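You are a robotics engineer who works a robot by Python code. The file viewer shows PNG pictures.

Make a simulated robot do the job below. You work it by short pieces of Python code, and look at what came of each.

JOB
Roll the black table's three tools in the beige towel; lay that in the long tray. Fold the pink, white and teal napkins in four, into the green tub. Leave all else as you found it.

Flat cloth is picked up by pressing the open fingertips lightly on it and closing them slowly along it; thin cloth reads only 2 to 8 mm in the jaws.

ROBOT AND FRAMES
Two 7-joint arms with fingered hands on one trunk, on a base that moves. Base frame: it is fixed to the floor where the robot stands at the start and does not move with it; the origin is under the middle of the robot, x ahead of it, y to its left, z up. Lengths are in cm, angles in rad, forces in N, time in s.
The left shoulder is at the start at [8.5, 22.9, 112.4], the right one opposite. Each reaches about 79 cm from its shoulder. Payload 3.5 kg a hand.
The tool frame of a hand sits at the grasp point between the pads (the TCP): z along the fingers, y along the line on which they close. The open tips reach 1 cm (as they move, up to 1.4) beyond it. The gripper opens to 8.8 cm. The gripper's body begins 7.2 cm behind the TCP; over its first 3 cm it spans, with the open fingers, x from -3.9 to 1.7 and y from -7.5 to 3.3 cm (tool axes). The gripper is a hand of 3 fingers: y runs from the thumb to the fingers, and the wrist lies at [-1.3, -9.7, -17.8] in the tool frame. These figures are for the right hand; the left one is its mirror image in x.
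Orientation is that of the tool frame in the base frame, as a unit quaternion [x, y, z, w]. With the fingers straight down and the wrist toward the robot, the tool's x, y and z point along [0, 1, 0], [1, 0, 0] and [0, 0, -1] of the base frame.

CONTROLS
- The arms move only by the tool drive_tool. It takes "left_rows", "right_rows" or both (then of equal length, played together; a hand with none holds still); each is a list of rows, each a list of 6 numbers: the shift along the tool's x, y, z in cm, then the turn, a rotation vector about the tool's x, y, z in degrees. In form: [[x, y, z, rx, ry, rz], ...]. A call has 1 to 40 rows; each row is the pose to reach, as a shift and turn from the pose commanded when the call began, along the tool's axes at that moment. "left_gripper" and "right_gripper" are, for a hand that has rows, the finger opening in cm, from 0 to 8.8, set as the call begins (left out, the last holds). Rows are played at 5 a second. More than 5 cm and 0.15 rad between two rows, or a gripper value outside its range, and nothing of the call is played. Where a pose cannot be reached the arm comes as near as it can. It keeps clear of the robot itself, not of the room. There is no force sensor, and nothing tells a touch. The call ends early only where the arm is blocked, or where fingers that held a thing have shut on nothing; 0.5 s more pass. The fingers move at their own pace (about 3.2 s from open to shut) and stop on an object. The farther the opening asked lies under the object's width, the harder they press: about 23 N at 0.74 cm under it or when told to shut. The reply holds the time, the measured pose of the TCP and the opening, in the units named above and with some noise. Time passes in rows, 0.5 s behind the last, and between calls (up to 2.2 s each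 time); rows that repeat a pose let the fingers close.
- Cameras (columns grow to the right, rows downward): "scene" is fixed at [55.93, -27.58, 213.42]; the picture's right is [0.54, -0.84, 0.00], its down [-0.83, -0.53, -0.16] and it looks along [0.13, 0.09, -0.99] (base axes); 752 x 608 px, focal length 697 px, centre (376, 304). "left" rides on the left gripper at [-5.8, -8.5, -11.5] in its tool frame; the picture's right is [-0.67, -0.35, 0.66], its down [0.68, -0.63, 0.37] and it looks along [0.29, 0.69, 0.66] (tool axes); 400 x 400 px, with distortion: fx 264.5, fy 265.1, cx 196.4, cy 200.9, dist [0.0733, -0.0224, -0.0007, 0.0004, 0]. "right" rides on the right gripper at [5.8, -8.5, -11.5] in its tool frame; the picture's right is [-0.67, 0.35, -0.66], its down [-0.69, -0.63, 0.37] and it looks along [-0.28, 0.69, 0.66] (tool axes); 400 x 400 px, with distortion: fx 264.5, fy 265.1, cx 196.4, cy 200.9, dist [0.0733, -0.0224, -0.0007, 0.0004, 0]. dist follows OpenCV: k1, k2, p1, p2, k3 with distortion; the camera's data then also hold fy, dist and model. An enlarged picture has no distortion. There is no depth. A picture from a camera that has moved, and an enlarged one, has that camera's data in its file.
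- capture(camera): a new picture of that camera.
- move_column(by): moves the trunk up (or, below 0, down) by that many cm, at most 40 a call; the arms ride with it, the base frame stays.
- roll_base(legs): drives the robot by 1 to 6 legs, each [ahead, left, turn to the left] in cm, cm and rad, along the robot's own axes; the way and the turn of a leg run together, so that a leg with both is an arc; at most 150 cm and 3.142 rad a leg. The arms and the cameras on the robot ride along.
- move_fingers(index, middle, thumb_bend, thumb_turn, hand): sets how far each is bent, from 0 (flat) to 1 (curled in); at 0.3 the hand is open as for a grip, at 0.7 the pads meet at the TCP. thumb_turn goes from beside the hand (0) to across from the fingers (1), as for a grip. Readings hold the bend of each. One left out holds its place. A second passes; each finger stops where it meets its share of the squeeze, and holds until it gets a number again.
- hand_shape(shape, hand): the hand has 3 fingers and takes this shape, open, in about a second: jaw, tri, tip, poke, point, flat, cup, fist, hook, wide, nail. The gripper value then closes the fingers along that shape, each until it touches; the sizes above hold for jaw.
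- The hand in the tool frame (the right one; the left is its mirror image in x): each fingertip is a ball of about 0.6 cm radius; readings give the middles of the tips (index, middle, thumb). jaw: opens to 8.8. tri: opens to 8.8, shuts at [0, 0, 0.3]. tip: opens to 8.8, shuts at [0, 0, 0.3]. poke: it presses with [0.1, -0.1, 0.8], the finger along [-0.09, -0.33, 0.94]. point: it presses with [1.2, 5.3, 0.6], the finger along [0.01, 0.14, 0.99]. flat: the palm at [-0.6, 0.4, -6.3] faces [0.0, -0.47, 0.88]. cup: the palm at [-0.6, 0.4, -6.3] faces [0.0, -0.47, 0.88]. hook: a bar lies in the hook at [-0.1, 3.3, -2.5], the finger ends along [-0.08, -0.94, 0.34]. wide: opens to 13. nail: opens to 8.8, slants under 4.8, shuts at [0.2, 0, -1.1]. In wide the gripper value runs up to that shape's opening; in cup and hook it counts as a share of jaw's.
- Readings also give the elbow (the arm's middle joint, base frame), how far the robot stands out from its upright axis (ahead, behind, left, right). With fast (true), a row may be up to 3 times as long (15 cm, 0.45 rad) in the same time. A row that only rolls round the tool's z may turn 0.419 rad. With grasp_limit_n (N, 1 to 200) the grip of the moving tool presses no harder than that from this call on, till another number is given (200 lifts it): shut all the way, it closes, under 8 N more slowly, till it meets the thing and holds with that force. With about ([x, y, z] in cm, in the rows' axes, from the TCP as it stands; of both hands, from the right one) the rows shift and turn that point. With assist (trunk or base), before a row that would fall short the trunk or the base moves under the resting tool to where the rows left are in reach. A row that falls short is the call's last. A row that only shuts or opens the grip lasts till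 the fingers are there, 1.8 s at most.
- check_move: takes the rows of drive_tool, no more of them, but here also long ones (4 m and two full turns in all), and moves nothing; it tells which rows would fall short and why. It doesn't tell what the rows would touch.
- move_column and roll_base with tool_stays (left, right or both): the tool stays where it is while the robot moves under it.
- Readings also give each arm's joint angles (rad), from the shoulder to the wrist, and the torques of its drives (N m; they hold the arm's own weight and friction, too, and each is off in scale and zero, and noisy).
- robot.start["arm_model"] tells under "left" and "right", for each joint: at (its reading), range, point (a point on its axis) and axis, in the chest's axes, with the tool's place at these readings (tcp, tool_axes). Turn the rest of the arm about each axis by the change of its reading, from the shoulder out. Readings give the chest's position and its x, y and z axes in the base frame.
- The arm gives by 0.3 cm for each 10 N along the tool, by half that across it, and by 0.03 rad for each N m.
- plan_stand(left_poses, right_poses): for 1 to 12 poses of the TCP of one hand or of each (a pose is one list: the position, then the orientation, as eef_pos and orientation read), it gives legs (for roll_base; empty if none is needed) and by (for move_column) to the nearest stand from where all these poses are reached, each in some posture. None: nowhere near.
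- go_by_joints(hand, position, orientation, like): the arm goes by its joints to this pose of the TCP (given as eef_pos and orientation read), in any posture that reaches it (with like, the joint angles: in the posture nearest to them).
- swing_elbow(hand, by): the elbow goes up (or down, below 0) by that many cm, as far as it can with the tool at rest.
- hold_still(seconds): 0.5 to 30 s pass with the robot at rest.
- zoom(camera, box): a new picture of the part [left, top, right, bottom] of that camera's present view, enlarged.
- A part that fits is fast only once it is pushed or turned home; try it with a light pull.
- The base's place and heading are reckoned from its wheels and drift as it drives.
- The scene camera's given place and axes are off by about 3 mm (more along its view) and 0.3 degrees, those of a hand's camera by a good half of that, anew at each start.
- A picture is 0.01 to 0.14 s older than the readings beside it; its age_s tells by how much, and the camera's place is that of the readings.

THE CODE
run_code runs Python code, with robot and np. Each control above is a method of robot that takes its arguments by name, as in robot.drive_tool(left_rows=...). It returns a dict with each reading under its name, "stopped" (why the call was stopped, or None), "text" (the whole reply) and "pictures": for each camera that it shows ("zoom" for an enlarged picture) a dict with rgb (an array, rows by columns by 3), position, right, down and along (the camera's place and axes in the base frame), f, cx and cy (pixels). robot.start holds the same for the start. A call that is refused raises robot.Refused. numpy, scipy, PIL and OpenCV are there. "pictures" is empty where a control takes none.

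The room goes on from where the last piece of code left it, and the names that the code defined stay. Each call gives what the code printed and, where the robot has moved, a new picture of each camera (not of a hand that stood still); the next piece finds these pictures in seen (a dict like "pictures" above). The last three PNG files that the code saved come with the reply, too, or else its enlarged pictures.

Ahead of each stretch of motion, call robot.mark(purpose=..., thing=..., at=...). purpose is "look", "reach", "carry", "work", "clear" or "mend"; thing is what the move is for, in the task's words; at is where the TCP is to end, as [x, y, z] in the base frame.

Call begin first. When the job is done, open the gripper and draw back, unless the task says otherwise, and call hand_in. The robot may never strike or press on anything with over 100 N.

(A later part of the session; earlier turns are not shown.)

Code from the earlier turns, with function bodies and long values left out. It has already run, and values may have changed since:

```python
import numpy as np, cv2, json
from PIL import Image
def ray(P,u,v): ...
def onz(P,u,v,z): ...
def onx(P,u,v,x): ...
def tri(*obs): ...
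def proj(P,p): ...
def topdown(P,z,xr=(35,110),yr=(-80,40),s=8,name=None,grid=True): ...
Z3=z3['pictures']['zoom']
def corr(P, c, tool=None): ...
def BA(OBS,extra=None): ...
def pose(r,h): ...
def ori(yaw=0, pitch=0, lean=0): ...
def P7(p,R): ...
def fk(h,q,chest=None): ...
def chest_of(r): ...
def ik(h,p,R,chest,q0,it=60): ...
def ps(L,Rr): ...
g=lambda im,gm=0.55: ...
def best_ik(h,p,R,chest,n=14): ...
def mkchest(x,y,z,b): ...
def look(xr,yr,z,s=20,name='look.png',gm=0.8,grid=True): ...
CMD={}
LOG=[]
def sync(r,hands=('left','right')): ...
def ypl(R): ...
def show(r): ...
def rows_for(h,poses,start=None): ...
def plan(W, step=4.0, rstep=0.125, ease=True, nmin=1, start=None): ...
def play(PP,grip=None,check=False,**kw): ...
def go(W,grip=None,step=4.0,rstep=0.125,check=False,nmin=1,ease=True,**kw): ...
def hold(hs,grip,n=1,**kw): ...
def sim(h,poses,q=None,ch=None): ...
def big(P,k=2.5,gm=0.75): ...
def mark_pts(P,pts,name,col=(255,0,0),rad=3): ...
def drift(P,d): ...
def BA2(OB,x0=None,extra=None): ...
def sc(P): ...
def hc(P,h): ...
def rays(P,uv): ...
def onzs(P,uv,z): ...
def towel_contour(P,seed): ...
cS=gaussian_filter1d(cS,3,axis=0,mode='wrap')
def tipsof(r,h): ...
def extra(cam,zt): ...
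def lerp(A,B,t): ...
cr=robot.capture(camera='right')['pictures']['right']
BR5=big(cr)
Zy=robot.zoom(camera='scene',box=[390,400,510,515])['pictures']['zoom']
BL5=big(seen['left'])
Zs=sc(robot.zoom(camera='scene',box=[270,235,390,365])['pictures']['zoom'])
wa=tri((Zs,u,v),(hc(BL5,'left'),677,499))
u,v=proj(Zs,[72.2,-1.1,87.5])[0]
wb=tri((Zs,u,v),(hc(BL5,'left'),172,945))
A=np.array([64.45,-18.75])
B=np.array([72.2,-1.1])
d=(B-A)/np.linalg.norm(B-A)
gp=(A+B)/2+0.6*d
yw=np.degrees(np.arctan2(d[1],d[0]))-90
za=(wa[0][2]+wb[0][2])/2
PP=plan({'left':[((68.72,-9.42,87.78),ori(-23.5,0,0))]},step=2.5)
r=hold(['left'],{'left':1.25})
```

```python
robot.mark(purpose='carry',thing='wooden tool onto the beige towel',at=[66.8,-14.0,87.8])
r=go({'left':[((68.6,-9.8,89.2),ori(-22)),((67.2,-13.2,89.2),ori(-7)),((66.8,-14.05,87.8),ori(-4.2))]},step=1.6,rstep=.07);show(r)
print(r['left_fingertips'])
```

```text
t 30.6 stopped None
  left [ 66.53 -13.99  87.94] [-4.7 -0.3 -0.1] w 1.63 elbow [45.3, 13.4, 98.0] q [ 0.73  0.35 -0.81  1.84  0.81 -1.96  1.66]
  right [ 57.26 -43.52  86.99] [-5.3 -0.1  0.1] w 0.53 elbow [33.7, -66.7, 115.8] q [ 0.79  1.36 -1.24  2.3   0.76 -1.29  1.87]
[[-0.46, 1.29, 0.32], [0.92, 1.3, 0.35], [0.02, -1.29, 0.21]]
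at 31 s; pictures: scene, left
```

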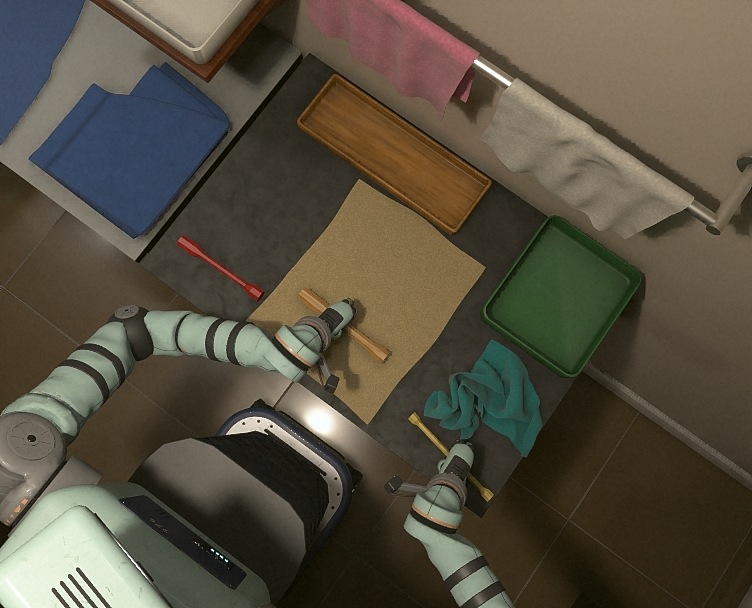

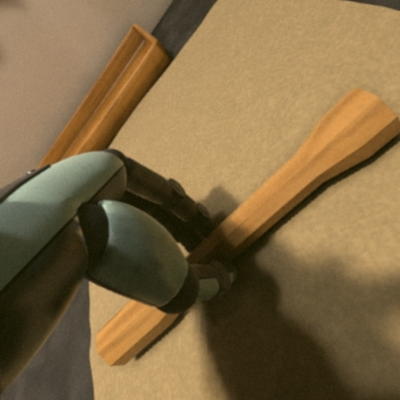

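```python
Zr,im=look((58,68),(-2,23),86.9,36,'a.png')
m=(im[...,0].astype(int)-im[...,1]>45);yy,xx=np.nonzero(m);Xr=68-yy/36;Yr=23-xx/36
k=np.polyfit(Yr,Xr,1);print(Yr.min(),Yr.max(),k,np.polyval(k,11.2),np.degrees(np.arctan(k[0])))
yc=(Yr.min()+0.2+Yr.max())/2+0.65;xc=np.polyval(k,yc);ywr=-np.degrees(np.arctan(k[0]));print(xc,yc,ywr)
robot.mark(purpose='clear',thing='wooden tool',at=[66.8,-14,91.5])
r=hold(['left'],{'left':3.0})
robot.mark(purpose='reach',thing='red tool',at=[float(xc),float(yc),87.2])
r=go({'left':[((66.6,-13.5,91.3),ori(-4.2)),((63.8,6,92.5),ori(ywr)),((xc+.15,yc,89.3),ori(ywr))]},step=3.6);show(r)
```

```text
1.25 20.055555555555557 [ 0.037 62.608] 63.027976030113614 2.146137154737781
63.0355750639345 11.402777777777779 -2.146137154737781
t 35.0 stopped None
  left [63.03 11.43 89.38] [-2.4 -0.  -0.3] w 2.99 elbow [32.1, 31.8, 101.6] q [ 0.21  0.92 -0.3   2.2   1.   -1.61  1.24]
  right [ 57.27 -43.44  86.99] [-5.3 -0.2  0. ] w 0.53 elbow [33.7, -66.7, 115.8] q [ 0.79  1.36 -1.24  2.3   0.76 -1.29  1.87]
at 35 s; pictures: scene, left, a.png
```

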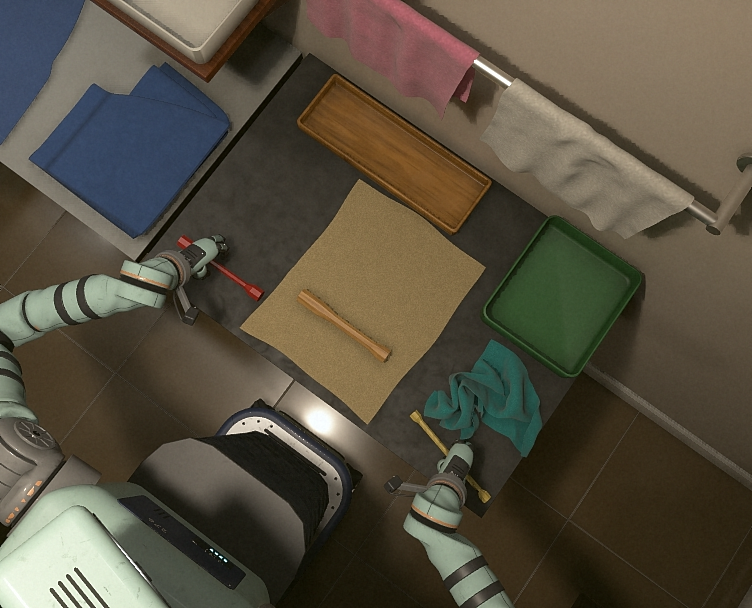

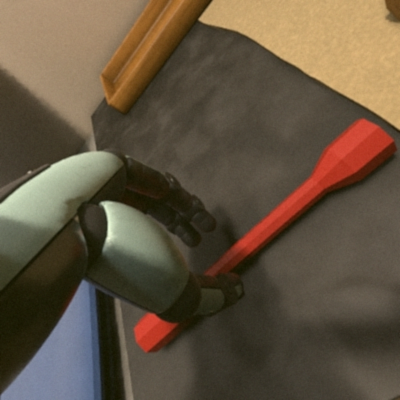

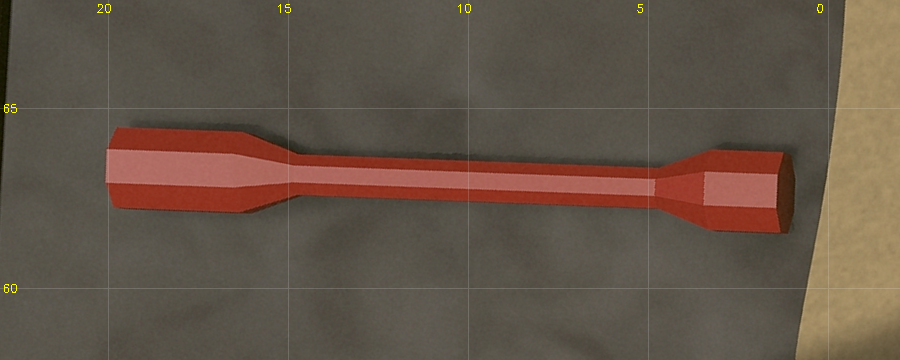

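```python
B=hc(big(seen['left']),'left')
for z in (86.7,86.97,87.2):
    im=topdown(B,z,(58,68),(-2,23),36,grid=False)
    m=(im[...,0].astype(int)-im[...,1]>60)&(im[...,0]>1.55*im[...,1].astype(float));yy,xx=np.nonzero(m);Xr=68-yy/36;Yr=23-xx/36;s=(Yr>5.5)&(Yr<11)
    print(z,np.polyval(np.polyfit(Yr[s],Xr[s],1),8),np.polyval(k,8))
Zw,im=look((60,75),(-30,0),87.5,30,'a.png')
robot.mark(purpose='reach',thing='red tool',at=[63.2,11.4,87.2])
r=go({'left':[((63.18,11.4,87.18),ori(ywr))]},step=1.5)
r=hold(['left'],{'left':0.6});show(r);print(r['left_fingertips'])
```

```text
86.7 63.38210893266378 62.90805703063872
86.97 63.21526509390221 62.90805703063872
87.2 63.07367562920461 62.90805703063872
t 37.1 stopped None
  left [62.93 11.44 87.23] [-2.4 -0.  -0.3] w 1.22 elbow [31.3, 31.4, 100.8] q [ 0.18  0.9  -0.32  2.17  0.93 -1.55  1.2 ]
  right [ 57.27 -43.44  86.99] [-5.3 -0.2  0. ] w 0.53 elbow [33.7, -66.7, 115.8] q [ 0.79  1.36 -1.24  2.3   0.76 -1.29  1.87]
[[-0.56, 1.0, 0.24], [0.89, 1.1, 0.29], [-0.03, -0.93, 0.18]]
at 37 s; pictures: scene, left, a.png
```

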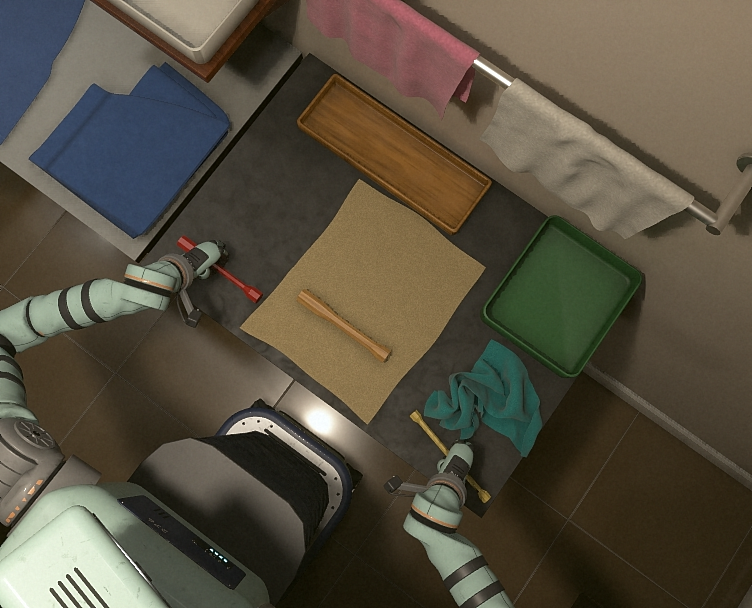

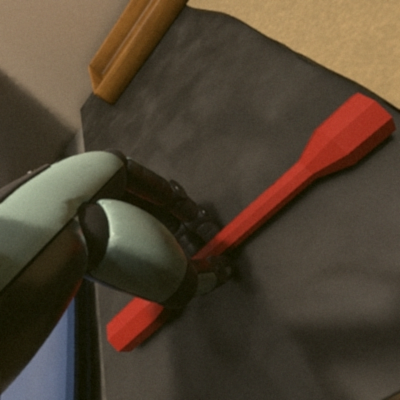

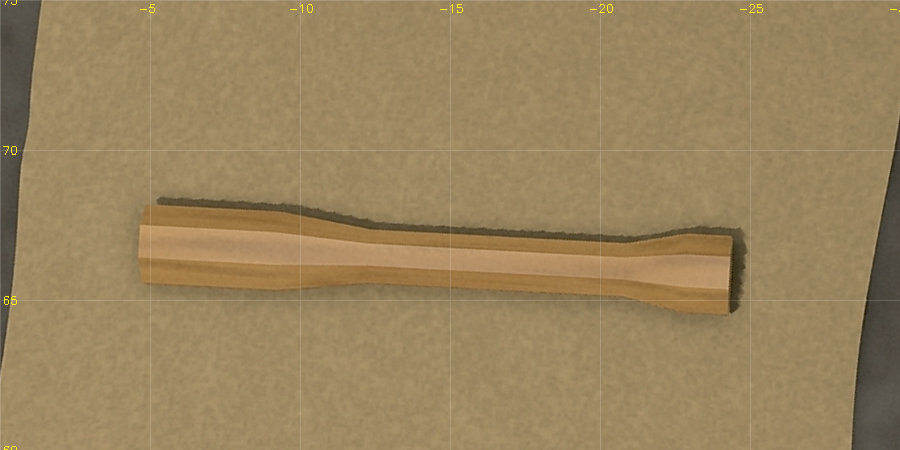

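```python
robot.mark(purpose='carry',thing='red tool onto the beige towel',at=[69.7,-14.1,87.5])
r=go({'left':[((63.6,10.8,90.6),ori(-2.2)),((68.5,-2,92),ori(-2.4)),((69.8,-13.3,90.5),ori(-2.6)),((69.75,-14.1,87.52),ori(-2.6))]},step=2.8);show(r);print(r['left_fingertips'])
Zw,im=look((60,75),(-30,0),87.4,30,'a.png')
```

```text
t 40.2 stopped None
  left [ 69.43 -14.18  87.69] [-2.8  0.2 -0. ] w 1.06 elbow [46.3, 12.1, 98.7] q [ 0.77  0.32 -0.78  1.71  0.79 -1.9   1.61]
  right [ 57.26 -43.52  86.98] [-5.3 -0.2  0.1] w 0.53 elbow [33.7, -66.7, 115.8] q [ 0.79  1.36 -1.24  2.3   0.76 -1.29  1.87]
[[-0.56, 1.0, 0.24], [0.94, 0.95, 0.27], [-0.03, -0.93, 0.18]]
at 40 s; pictures: scene, left, a.png
```

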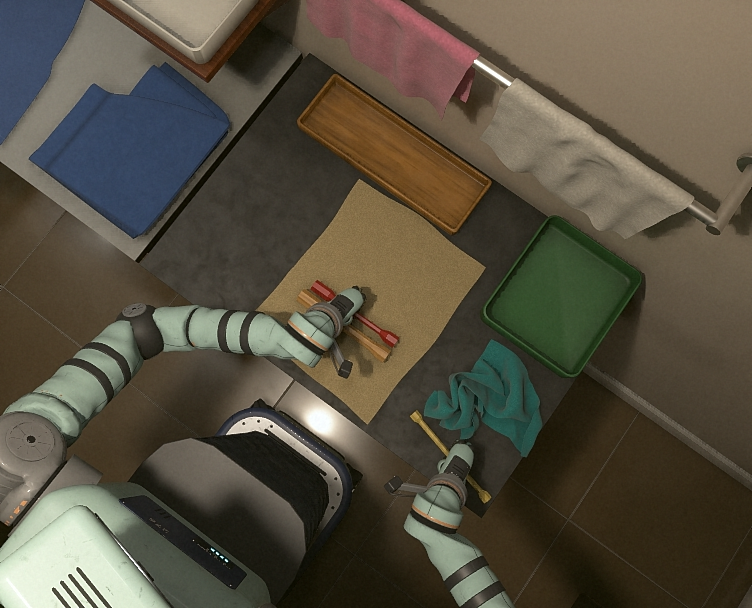

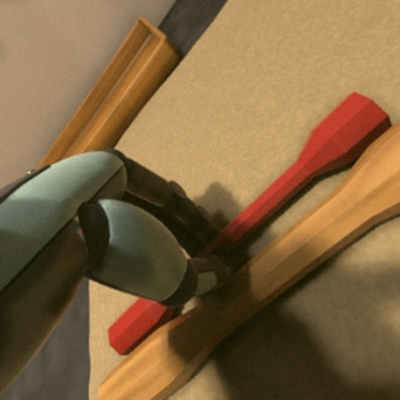

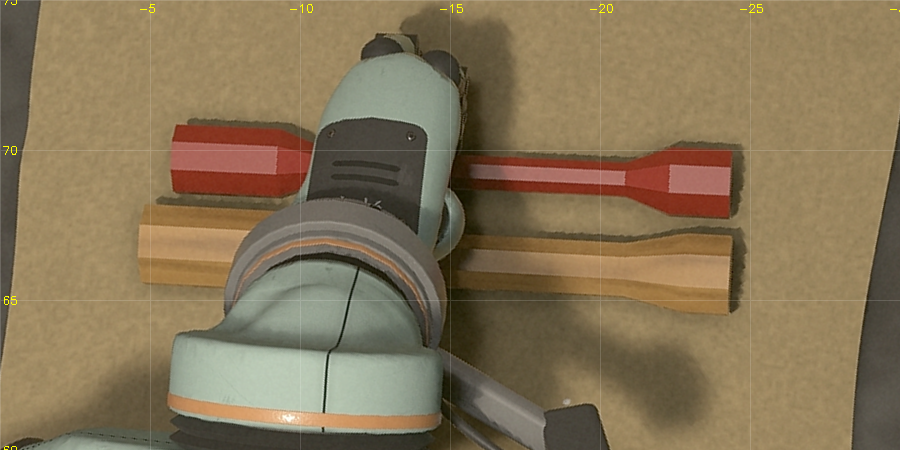

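```python
cr=robot.capture(camera='right')['pictures']['right'];BR5=big(cr,2)
Zy=robot.zoom(camera='scene',box=[390,400,510,515])['pictures']['zoom']
im=np.zeros((800,1552,3),np.uint8);im[:,:800]=BR5['rgb'];im[:608,800:]=Zy['rgb']
Image.fromarray(im).save('r.png')
print(r['right_fingertips'])
```

```text
[[0.54, 0.69, 0.35], [-0.9, 0.48, 0.16], [0.42, -1.07, 0.2]]
at 40 s; pictures: r.png
```

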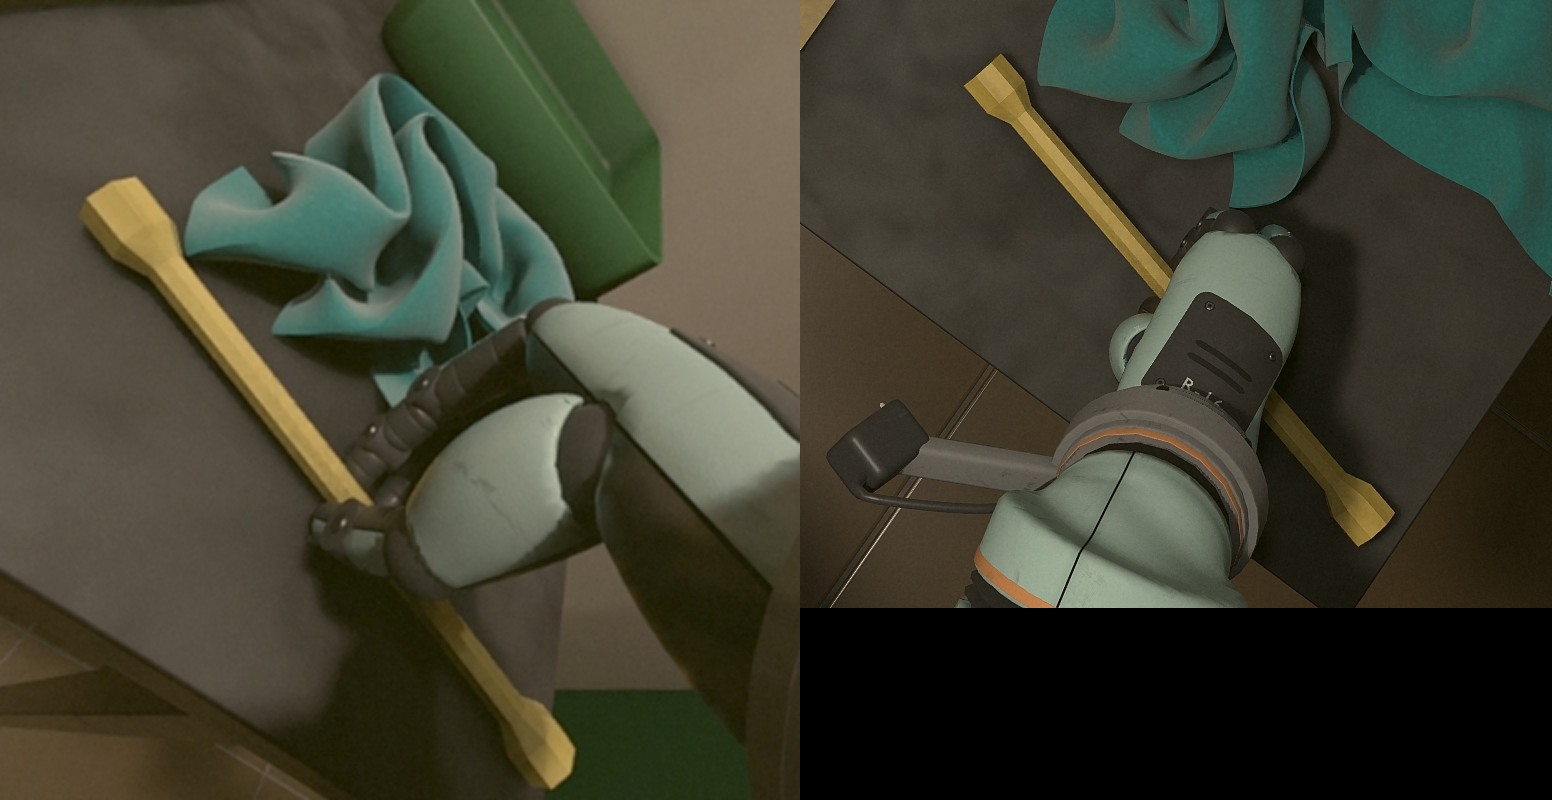

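```python
ya=tri((sc(Zy),182,71),(hc(BR5,'right'),108,196));yb=tri((sc(Zy),576,528),(hc(BR5,'right'),560,766));print(ya,yb)
A=ya[0];B=yb[0];c=(A+B)/2;d=(A-B)/np.linalg.norm(A-B);yw=np.degrees(np.arctan2(d[1],d[0]))-90;print(c,yw)
robot.mark(purpose='clear',thing='red tool (left hand); the right resets its pinch on the yellow tool',at=[62,4,94])
r=hold(['left','right'],{'left':1.8,'right':2.2})
tgt=c+0.12*d+[0.12,0,0];tgt[2]=86.85
r=go({'left':[((69.9,-14.1,90.8),ori(-2.6)),((66,-5,94),ori(-3)),((61,4,94),ori(-4))],'right':[lerp(CMD['right'],(tgt,ori(yw)),t) for t in (.3,.7,1)]},step=3.6)
robot.mark(purpose='mend',thing='yellow tool: pinch it again, square',at=[float(a) for a in tgt])
r=hold(['right'],{'right':0.45},grasp_limit_n=7);show(r);print(r['right_fingertips'])
Zw,im=look((60,75),(-30,0),87.4,30,'a.png')
```

```text
(array([ 59.85, -33.78,  86.89]), [0.07, 0.07]) (array([ 54.21, -52.97,  87.11]), [0.06, 0.06])
[ 57.03  -43.375  87.   ] -16.378224405603873
t 46.1 stopped None
  left [60.77  4.19 94.1 ] [-4.2  0.   0.2] w 2.0 elbow [36.5, 27.2, 98.9] q [ 0.37  0.75 -0.36  2.37  1.15 -2.09  1.52]
  right [ 57.05 -43.06  87.06] [-16.   -0.2   0.1] w 0.62 elbow [34.8, -65.9, 114.0] q [ 0.78  1.29 -1.21  2.31  0.84 -1.54  2.12]
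[[0.49, 0.63, 0.24], [-0.8, 0.87, 0.25], [0.02, -1.05, 0.22]]
at 46 s; pictures: scene, right, left, a.png
```

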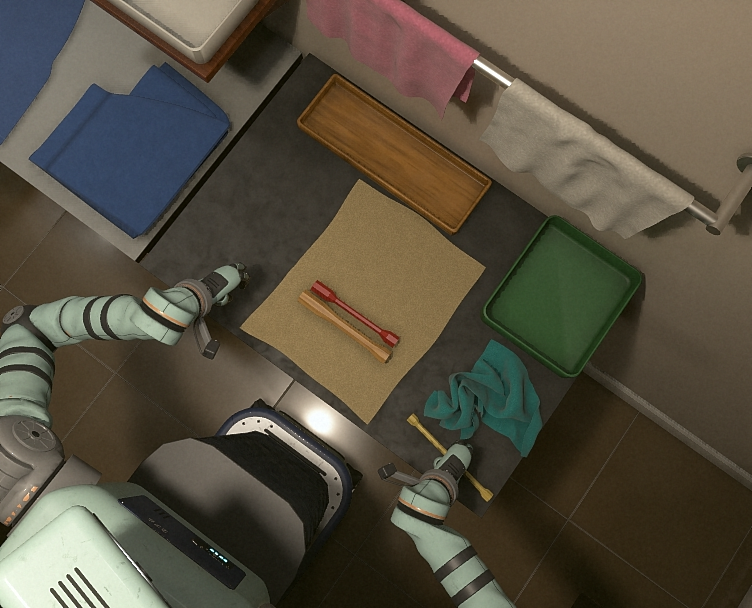

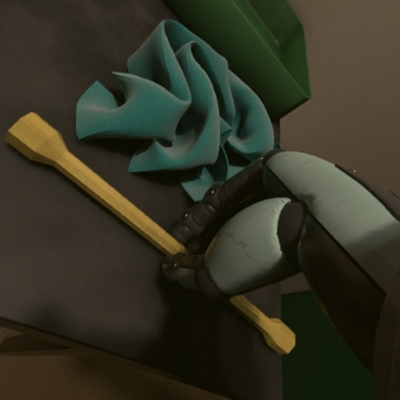

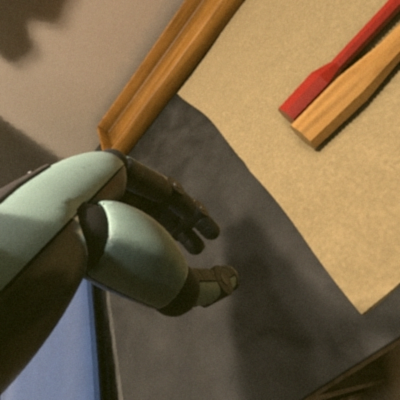

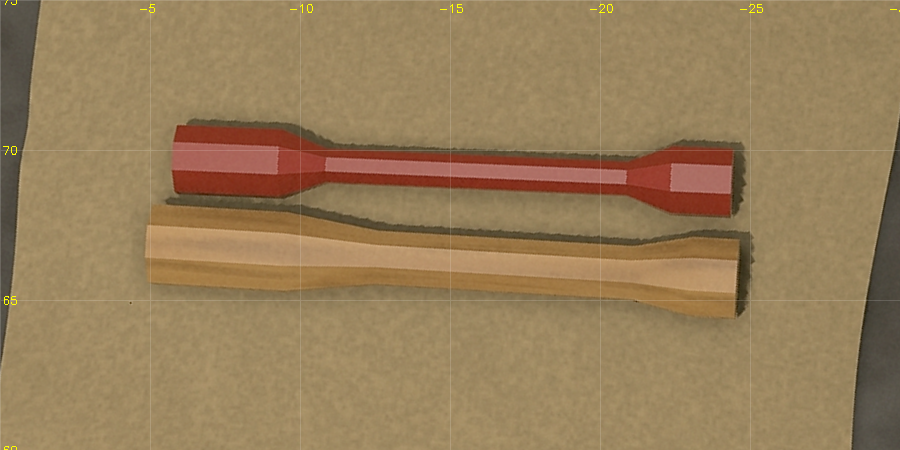

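```python
robot.mark(purpose='carry',thing='yellow tool onto the beige towel',at=[68.1,-14.8,89.3])
r=go({'right':[((56.9,-42.6,90.5),ori(-15)),((60,-31,94),ori(-9)),((67.2,-17,93),ori(-4.5)),((68.1,-14.8,91.0),ori(-4))]},step=2.8);show(r);print(r['right_fingertips'])
Zw,im=look((60,75),(-30,0),90.8,30,'a.png')
Image.fromarray(topdown(hc(big(seen['right']),'right'),90.8,(60,75),(-30,0),30)).save('b.png')
```

```text
t 50.0 stopped None
  left [60.78  4.22 94.05] [-4.2  0.   0. ] w 2.0 elbow [36.5, 27.2, 98.9] q [ 0.37  0.75 -0.37  2.37  1.16 -2.09  1.52]
  right [ 67.91 -14.63  91.21] [-3.9 -0.3 -0.2] w 0.67 elbow [51.4, -43.2, 110.7] q [ 1.26  0.41 -1.27  1.69  1.15 -1.84  2.11]
[[0.6, 0.68, 0.26], [-0.92, 0.73, 0.3], [0.12, -0.98, 0.19]]
at 50 s; pictures: scene, right, a.png, b.png
```

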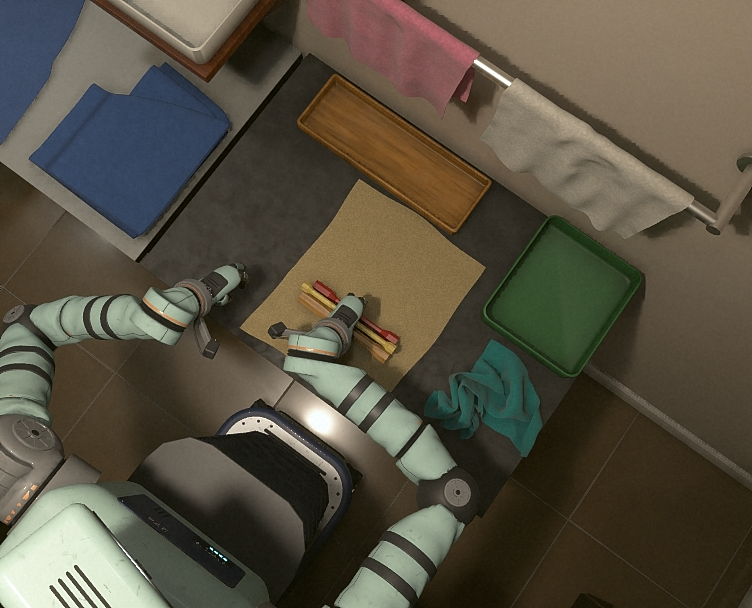

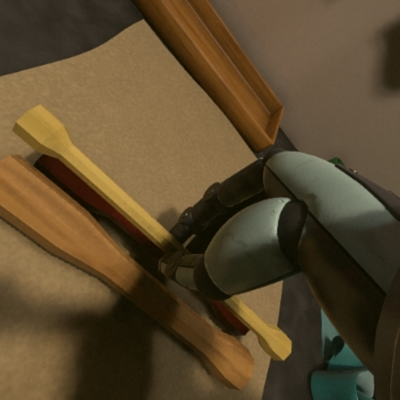

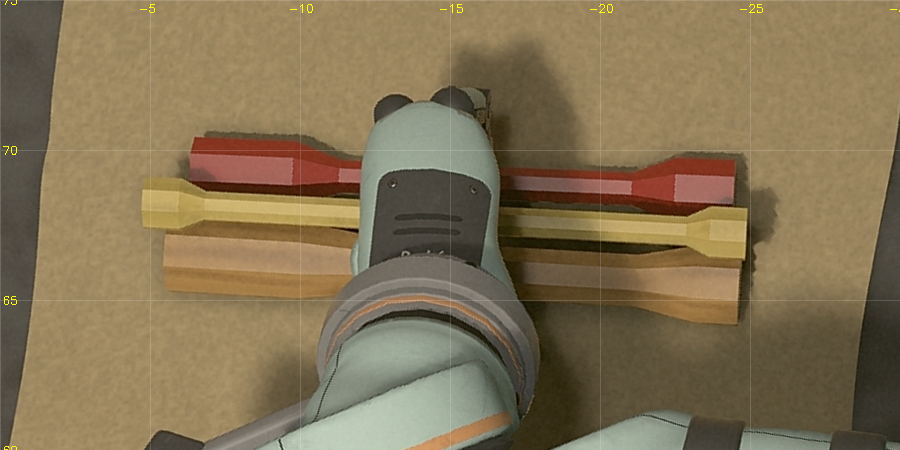

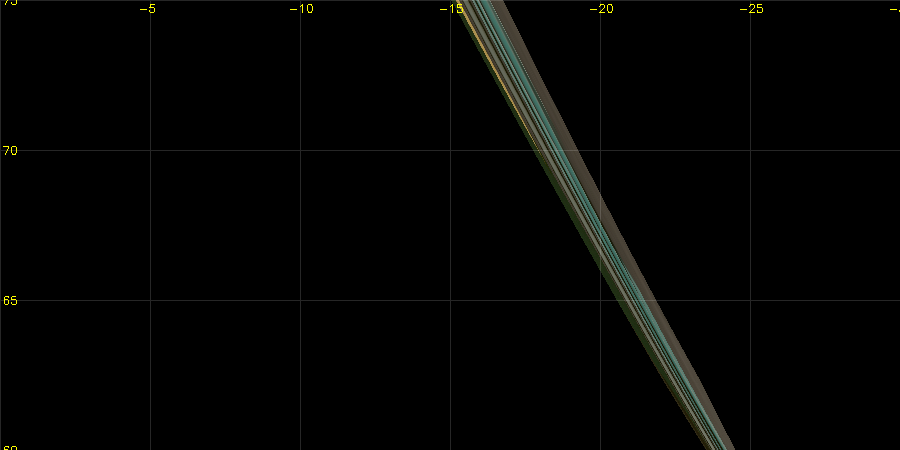

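```python
r=go({'right':[((68.28,-14.95,89.15),ori(-4))]},step=1.0)
robot.mark(purpose='clear',thing='yellow tool',at=[68.3,-15,92.5])
r=hold(['right'],{'right':1.8});show(r)
Zs,im=look((50,62),(-32,4),86.4,28,'a.png')
```

```text
t 52.3 stopped None
  left [60.77  4.21 94.05] [-4.2  0.   0. ] w 2.0 elbow [36.5, 27.2, 98.9] q [ 0.37  0.75 -0.37  2.37  1.16 -2.09  1.52]
  right [ 68.12 -14.87  89.37] [-3.9 -0.3 -0.2] w 1.77 elbow [51.0, -43.29, 109.7] q [ 1.23  0.4  -1.29  1.66  1.09 -1.79  2.09]
at 52 s; pictures: scene, right, a.png
```

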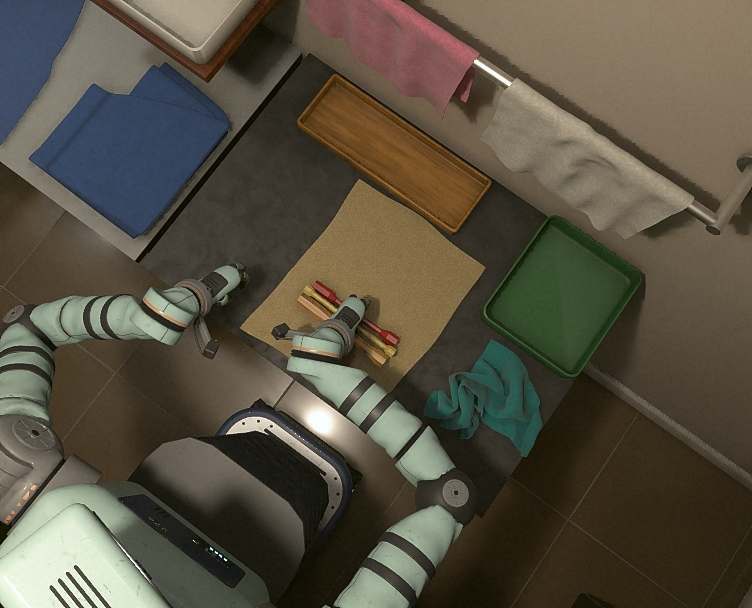

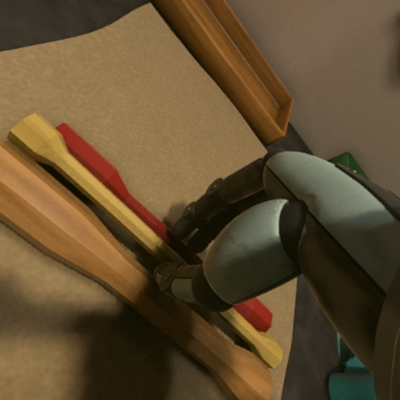

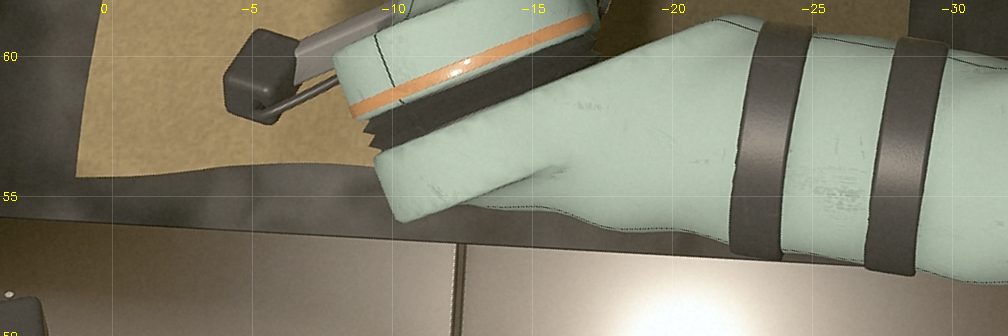

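```python
C=onzs(sc(Z3),cS,86.4)
def edge_x(y): 
    m=(np.abs(C[:,1]-y)<0.4)&(C[:,0]<60);return C[m,0].mean()
eL_,eR_=edge_x(-4.3),edge_x(-23.3);print(eL_,eR_)
GL=np.array([eL_+1.45,-4.3,86.7]);GR=np.array([eR_+1.45,-23.3,86.7]);OL=ori(0,-3);OR=ori(-5,-3)
W={'left':[((60.3,3,93.8),ori(-4)),((58.3,-2.5,92.5),ori(-1,-2)),(GL+[0,0,3.3],OL)],'right':[((68,-15.2,92.5),ori(-4)),((59,-22,93),ori(-5,-2)),(GR+[0,0,3.3],OR)]}
go({h:W[h]+[(G,O)] for h,G,O in (('left',GL,OL),('right',GR,OR))},check=True)
```

```text
56.14294479212149 54.59559860892597
8 rows; every row is in reach
left fingertips at the last pose, as now bent (base frame): [[58.8, -4.7, 86.6], [58.8, -3.3, 86.6], [55.7, -4.2, 86.5]]
right fingertips at the last pose, as now bent (base frame): [[57.2, -22.8, 86.6], [57.2, -24.2, 86.6], [54.3, -22.9, 86.6]]
at 53 s; pictures: scene
```

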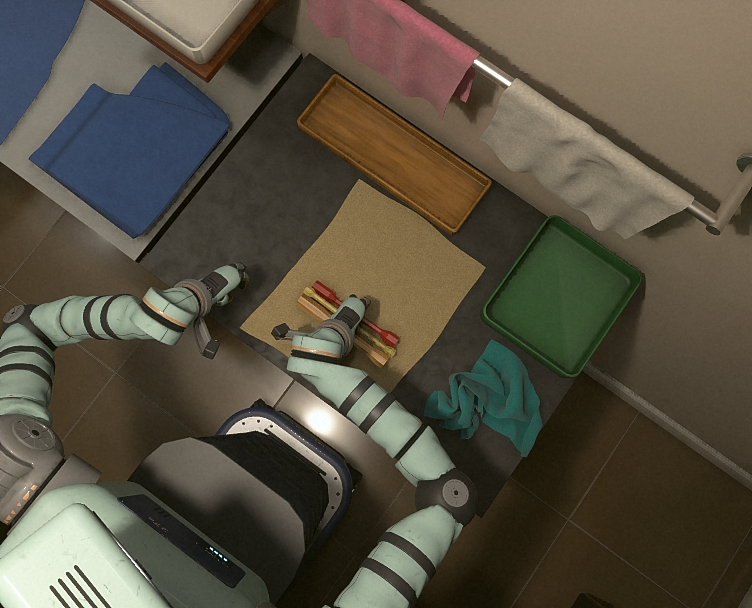

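```python
robot.mark(purpose='reach',thing='near edge of the beige towel',at=[float(a) for a in GR])
r=go(W,grip={'left':3.0,'right':3.0},step=3.2);show(r)
Zs,im=look((50,75),(-32,4),87.3,26,'a.png')
```

```text
t 56.0 stopped None
  left [57.3  -4.13 90.1 ] [-0.3 -3.1 -0.2] w 3.1 elbow [36.7, 21.3, 95.1] q [ 0.39  0.54 -0.71  2.36  0.83 -2.22  1.79]
  right [ 55.89 -23.25  90.18] [-5.  -3.   0.1] w 2.94 elbow [47.6, -52.2, 109.0] q [ 1.1   0.68 -1.39  2.28  1.15 -2.17  2.53]
at 56 s; pictures: scene, right, left, a.png
```

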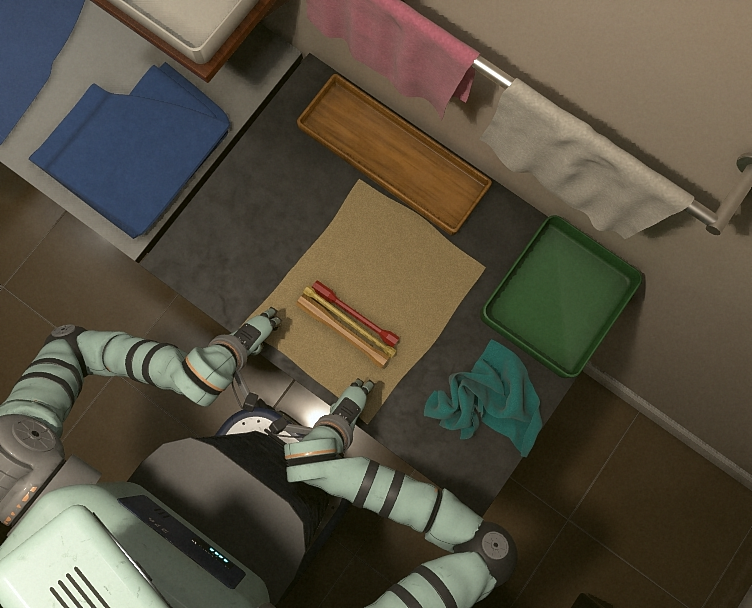

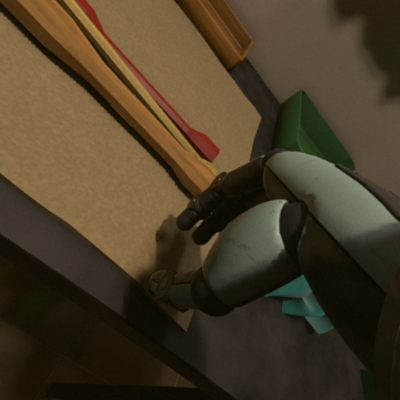

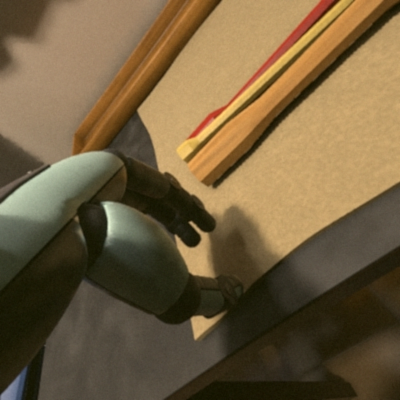

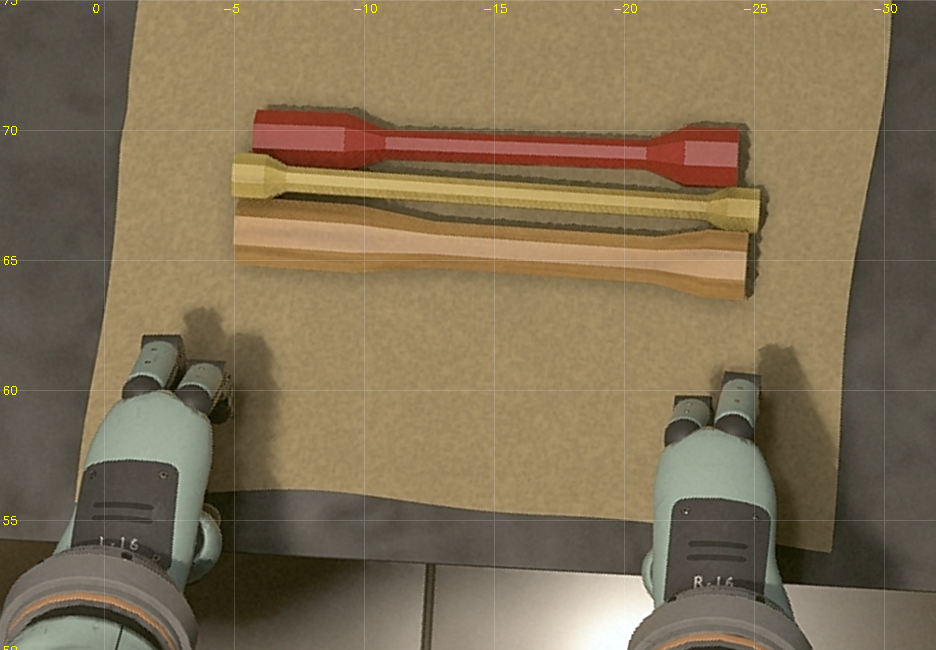

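```python
ims=[]
for h,yr in (('left',(-14,3)),('right',(-30,-13))):
    im=topdown(hc(big(seen[h]),h),86.35,(51,64),yr,36)
    for q in C[(C[:,0]<64)&(C[:,1]>yr[0])&(C[:,1]<yr[1])][::4]: cv2.circle(im,(int((yr[1]-q[1])*36),int((64-q[0])*36)),1,(255,0,0),-1)
    for t in tipsof(r,h): cv2.circle(im,(int((yr[1]-t[1])*36),int((64-t[0])*36)),22,(0,255,0),1)
    ims.append(im)
Image.fromarray(np.hstack(ims)).save('a.png')
```

```text
at 56 s; pictures: a.png
```

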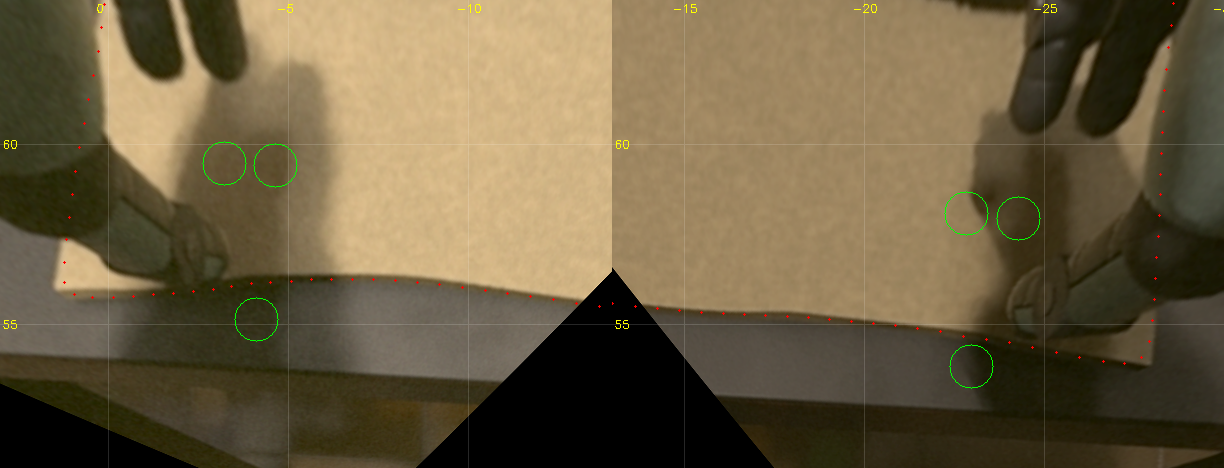

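```python
GL=GL+[0.35,0,-0.05];GR=GR+[0.1,0,-0.1]
r=go({'left':[(GL,OL)],'right':[(GR,OR)]},step=1.3);show(r);print(tipsof(r,'left'),tipsof(r,'right'))
r=hold(['left','right'],{'left':0,'right':0},grasp_limit_n=12);show(r);print(r['left_fingertips'],r['right_fingertips'])
```

```text
t 57.5 stopped None
  left [57.63 -4.12 87.08] [-0.3 -3.2 -0.3] w 3.06 elbow [36.2, 22.4, 95.5] q [ 0.38  0.58 -0.78  2.29  0.7  -2.04  1.75]
  right [ 55.97 -23.17  87.1 ] [-5.  -3.1 -0. ] w 3.01 elbow [46.7, -52.1, 107.3] q [ 1.04  0.67 -1.44  2.22  1.01 -2.07  2.47]
[[59.742 -4.633 86.882]
 [59.789 -3.224 86.887]
 [55.53  -4.149 86.841]] [[ 58.152 -22.77   87.005]
 [ 57.998 -24.222  86.934]
 [ 53.897 -22.917  86.807]]
t 59.8 stopped None
  left [57.72 -4.17 87.11] [-0.3 -3.3 -0.4] w 0.0 elbow [36.3, 22.4, 95.5] q [ 0.38  0.58 -0.78  2.29  0.7  -2.04  1.75]
  right [ 56.06 -23.17  87.14] [-5.  -3.2 -0. ] w 0.0 elbow [46.8, -52.1, 107.3] q [ 1.04  0.67 -1.44  2.22  1.01 -2.07  2.48]
[[-0.48, 0.56, 0.21], [0.91, 0.38, 0.34], [0.01, -0.74, 0.34]] [[0.42, 0.29, 0.41], [-1.03, 0.48, 0.38], [-0.16, -0.79, 0.3]]
at 60 s; pictures: scene, right, left
```

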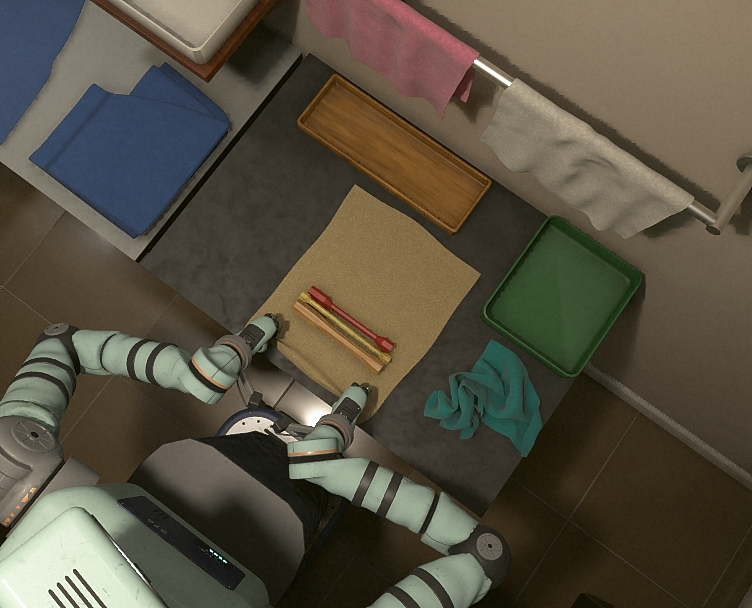

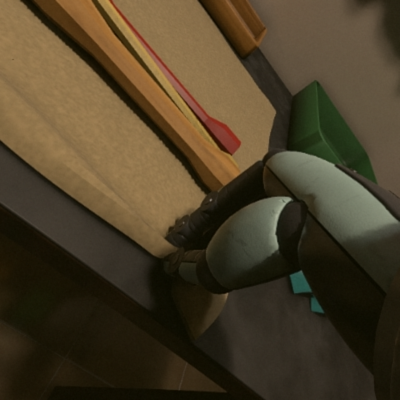

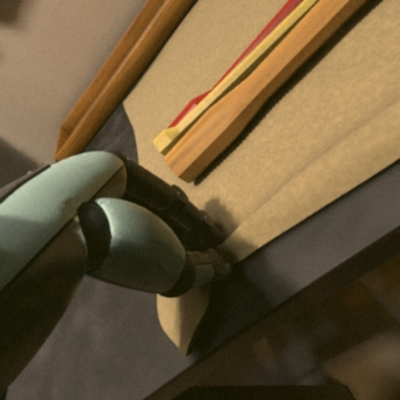

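```python
def hz(hs=('left','right'),box=(110,170,290,350),name='h.png',gm=0.55,k=1.7):
    ims=[g(robot.zoom(camera=h,box=list(box))['pictures']['zoom']['rgb'],gm) for h in hs]
    Image.fromarray(cv2.resize(np.hstack(ims),None,fx=k,fy=k,interpolation=cv2.INTER_CUBIC)).save(name)
hz(box=(120,190,280,350))
Zs,im=look((50,75),(-32,4),86.8,26,'a.png')
```

```text
at 60 s; pictures: h.png, a.png
```

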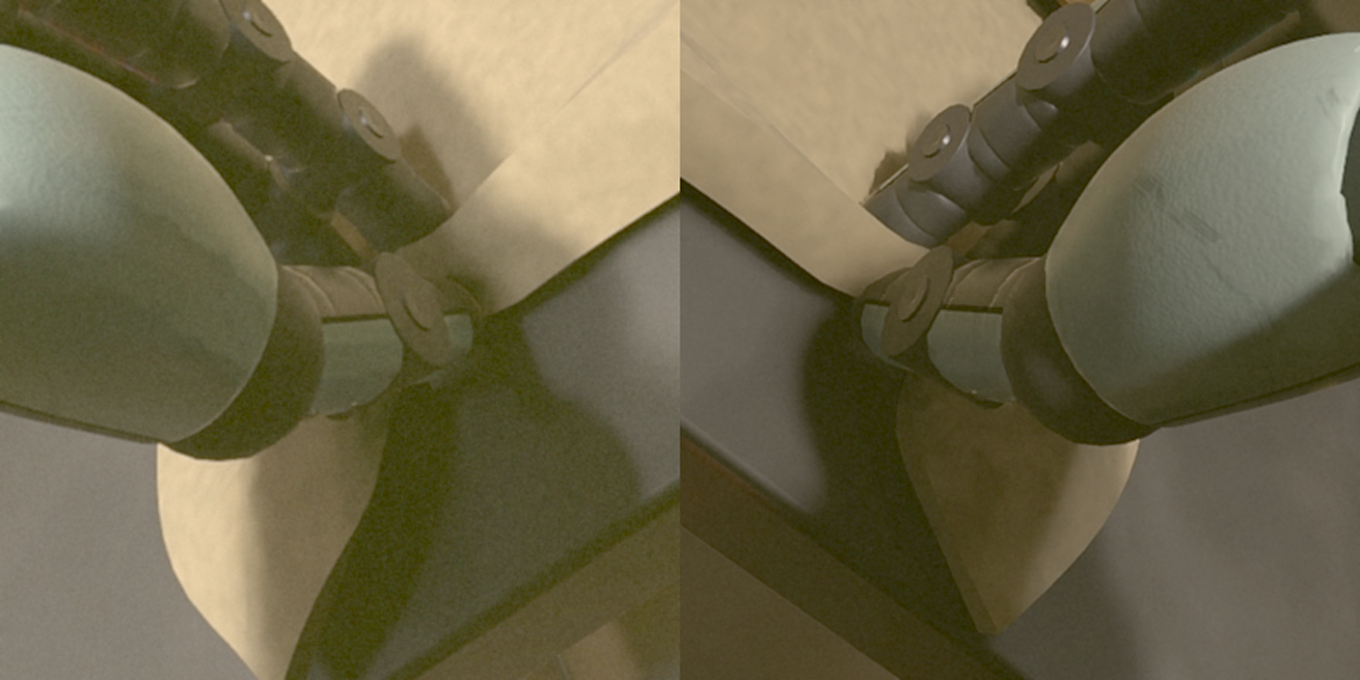

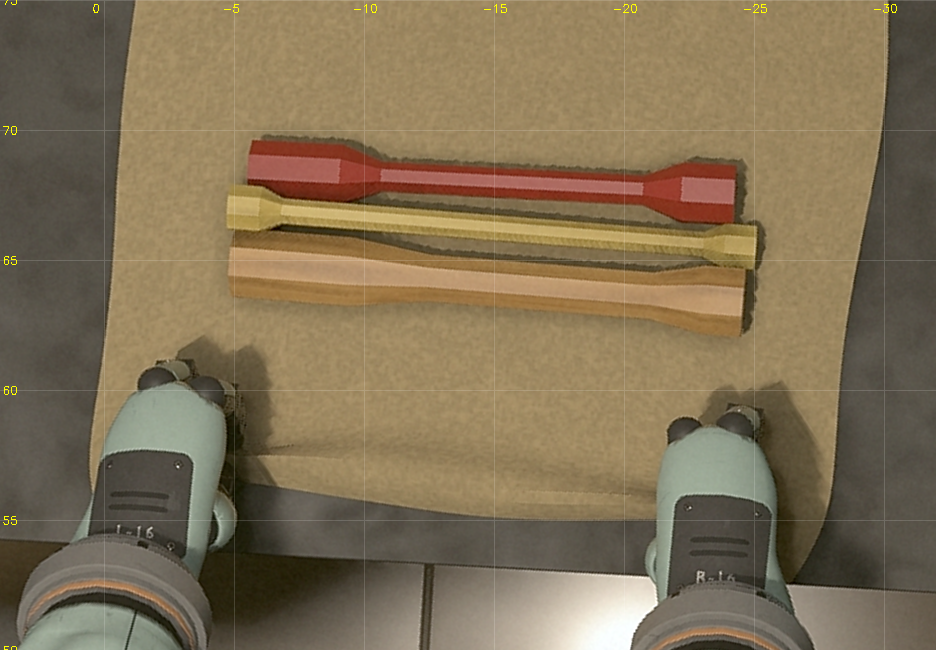

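```python
YAW=-3.3
def two(xs,zs,ps,yL=-4.3,yR=-23.3,dL=0.5,dR=-0.5,lean=0):
    return {'left':[((x+dL,yL-0.058*(x-57),z),ori(YAW,p,-lean)) for x,z,p in zip(xs,zs,ps)],'right':[((x+dR,yR-0.058*(x-57),z),ori(YAW,p,lean)) for x,z,p in zip(xs,zs,ps)]}
W=two([57.6,59.4,62.7,66.3],[88.8,91.2,93.2,96.3],[0,5,12,20],dL=.7,dR=-.7)
W2=two([70.5,73.2,74.0],[95,91.5,88.8],[30,38,40])
go({h:W[h]+W2[h] for h in W},check=True,step=1.5)
robot.mark(purpose='work',thing='beige towel: fold its near edge over the tools',at=[73.5,-24.3,88.8])
r=go(W,step=1.5);show(r)
```

```text
19 rows; every row is in reach
left fingertips at the last pose, as now bent (base frame): [[74.5, -5.8, 88.3], [74.4, -4.4, 88.4], [73.4, -5.2, 89.2]]
right fingertips at the last pose, as now bent (base frame): [[73.4, -23.4, 88.5], [73.4, -25.2, 88.5], [72.5, -24.1, 89.3]]
t 62.6 stopped None
  left [66.73 -4.7  96.39] [-3.8 20.  -0.2] w 0.0 elbow [49.1, 18.3, 104.1] q [ 0.88  0.56 -0.55  1.85  1.7  -2.44  1.85]
  right [ 65.45 -23.66  96.49] [-3.4 19.8 -0.2] w 0.0 elbow [50.5, -51.1, 116.4] q [ 1.34  0.71 -1.17  1.79  1.7  -1.85  1.91]
at 63 s; pictures: scene, right, left
```

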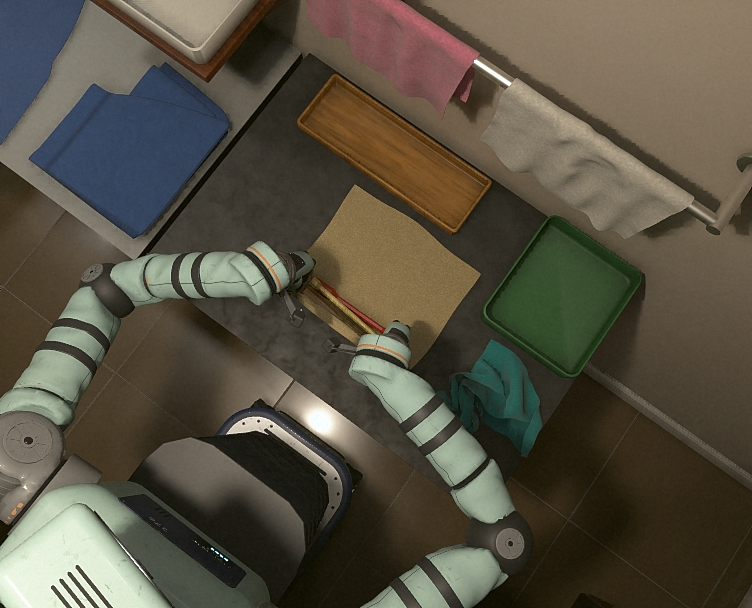

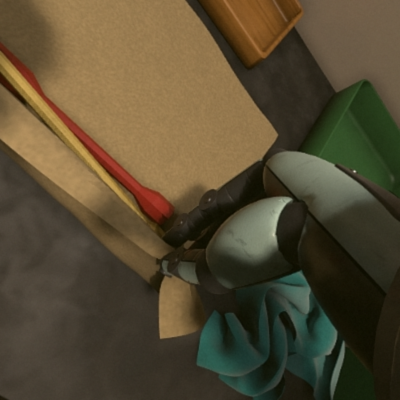

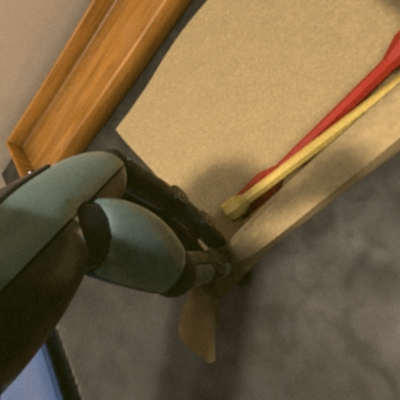

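```python
Zs,im=look((56,93),(-34,4),87.6,22,'a.png')
def hb(name='h.png',k=2,gm=0.7):
    global HB
    HB={h:hc(big(robot.capture(camera=h)['pictures'][h],k,gm),h) for h in ('left','right')}
    Image.fromarray(np.hstack([HB['left']['rgb'],HB['right']['rgb']])).save(name)
hb()
```

```text
at 63 s; pictures: a.png, h.png
```

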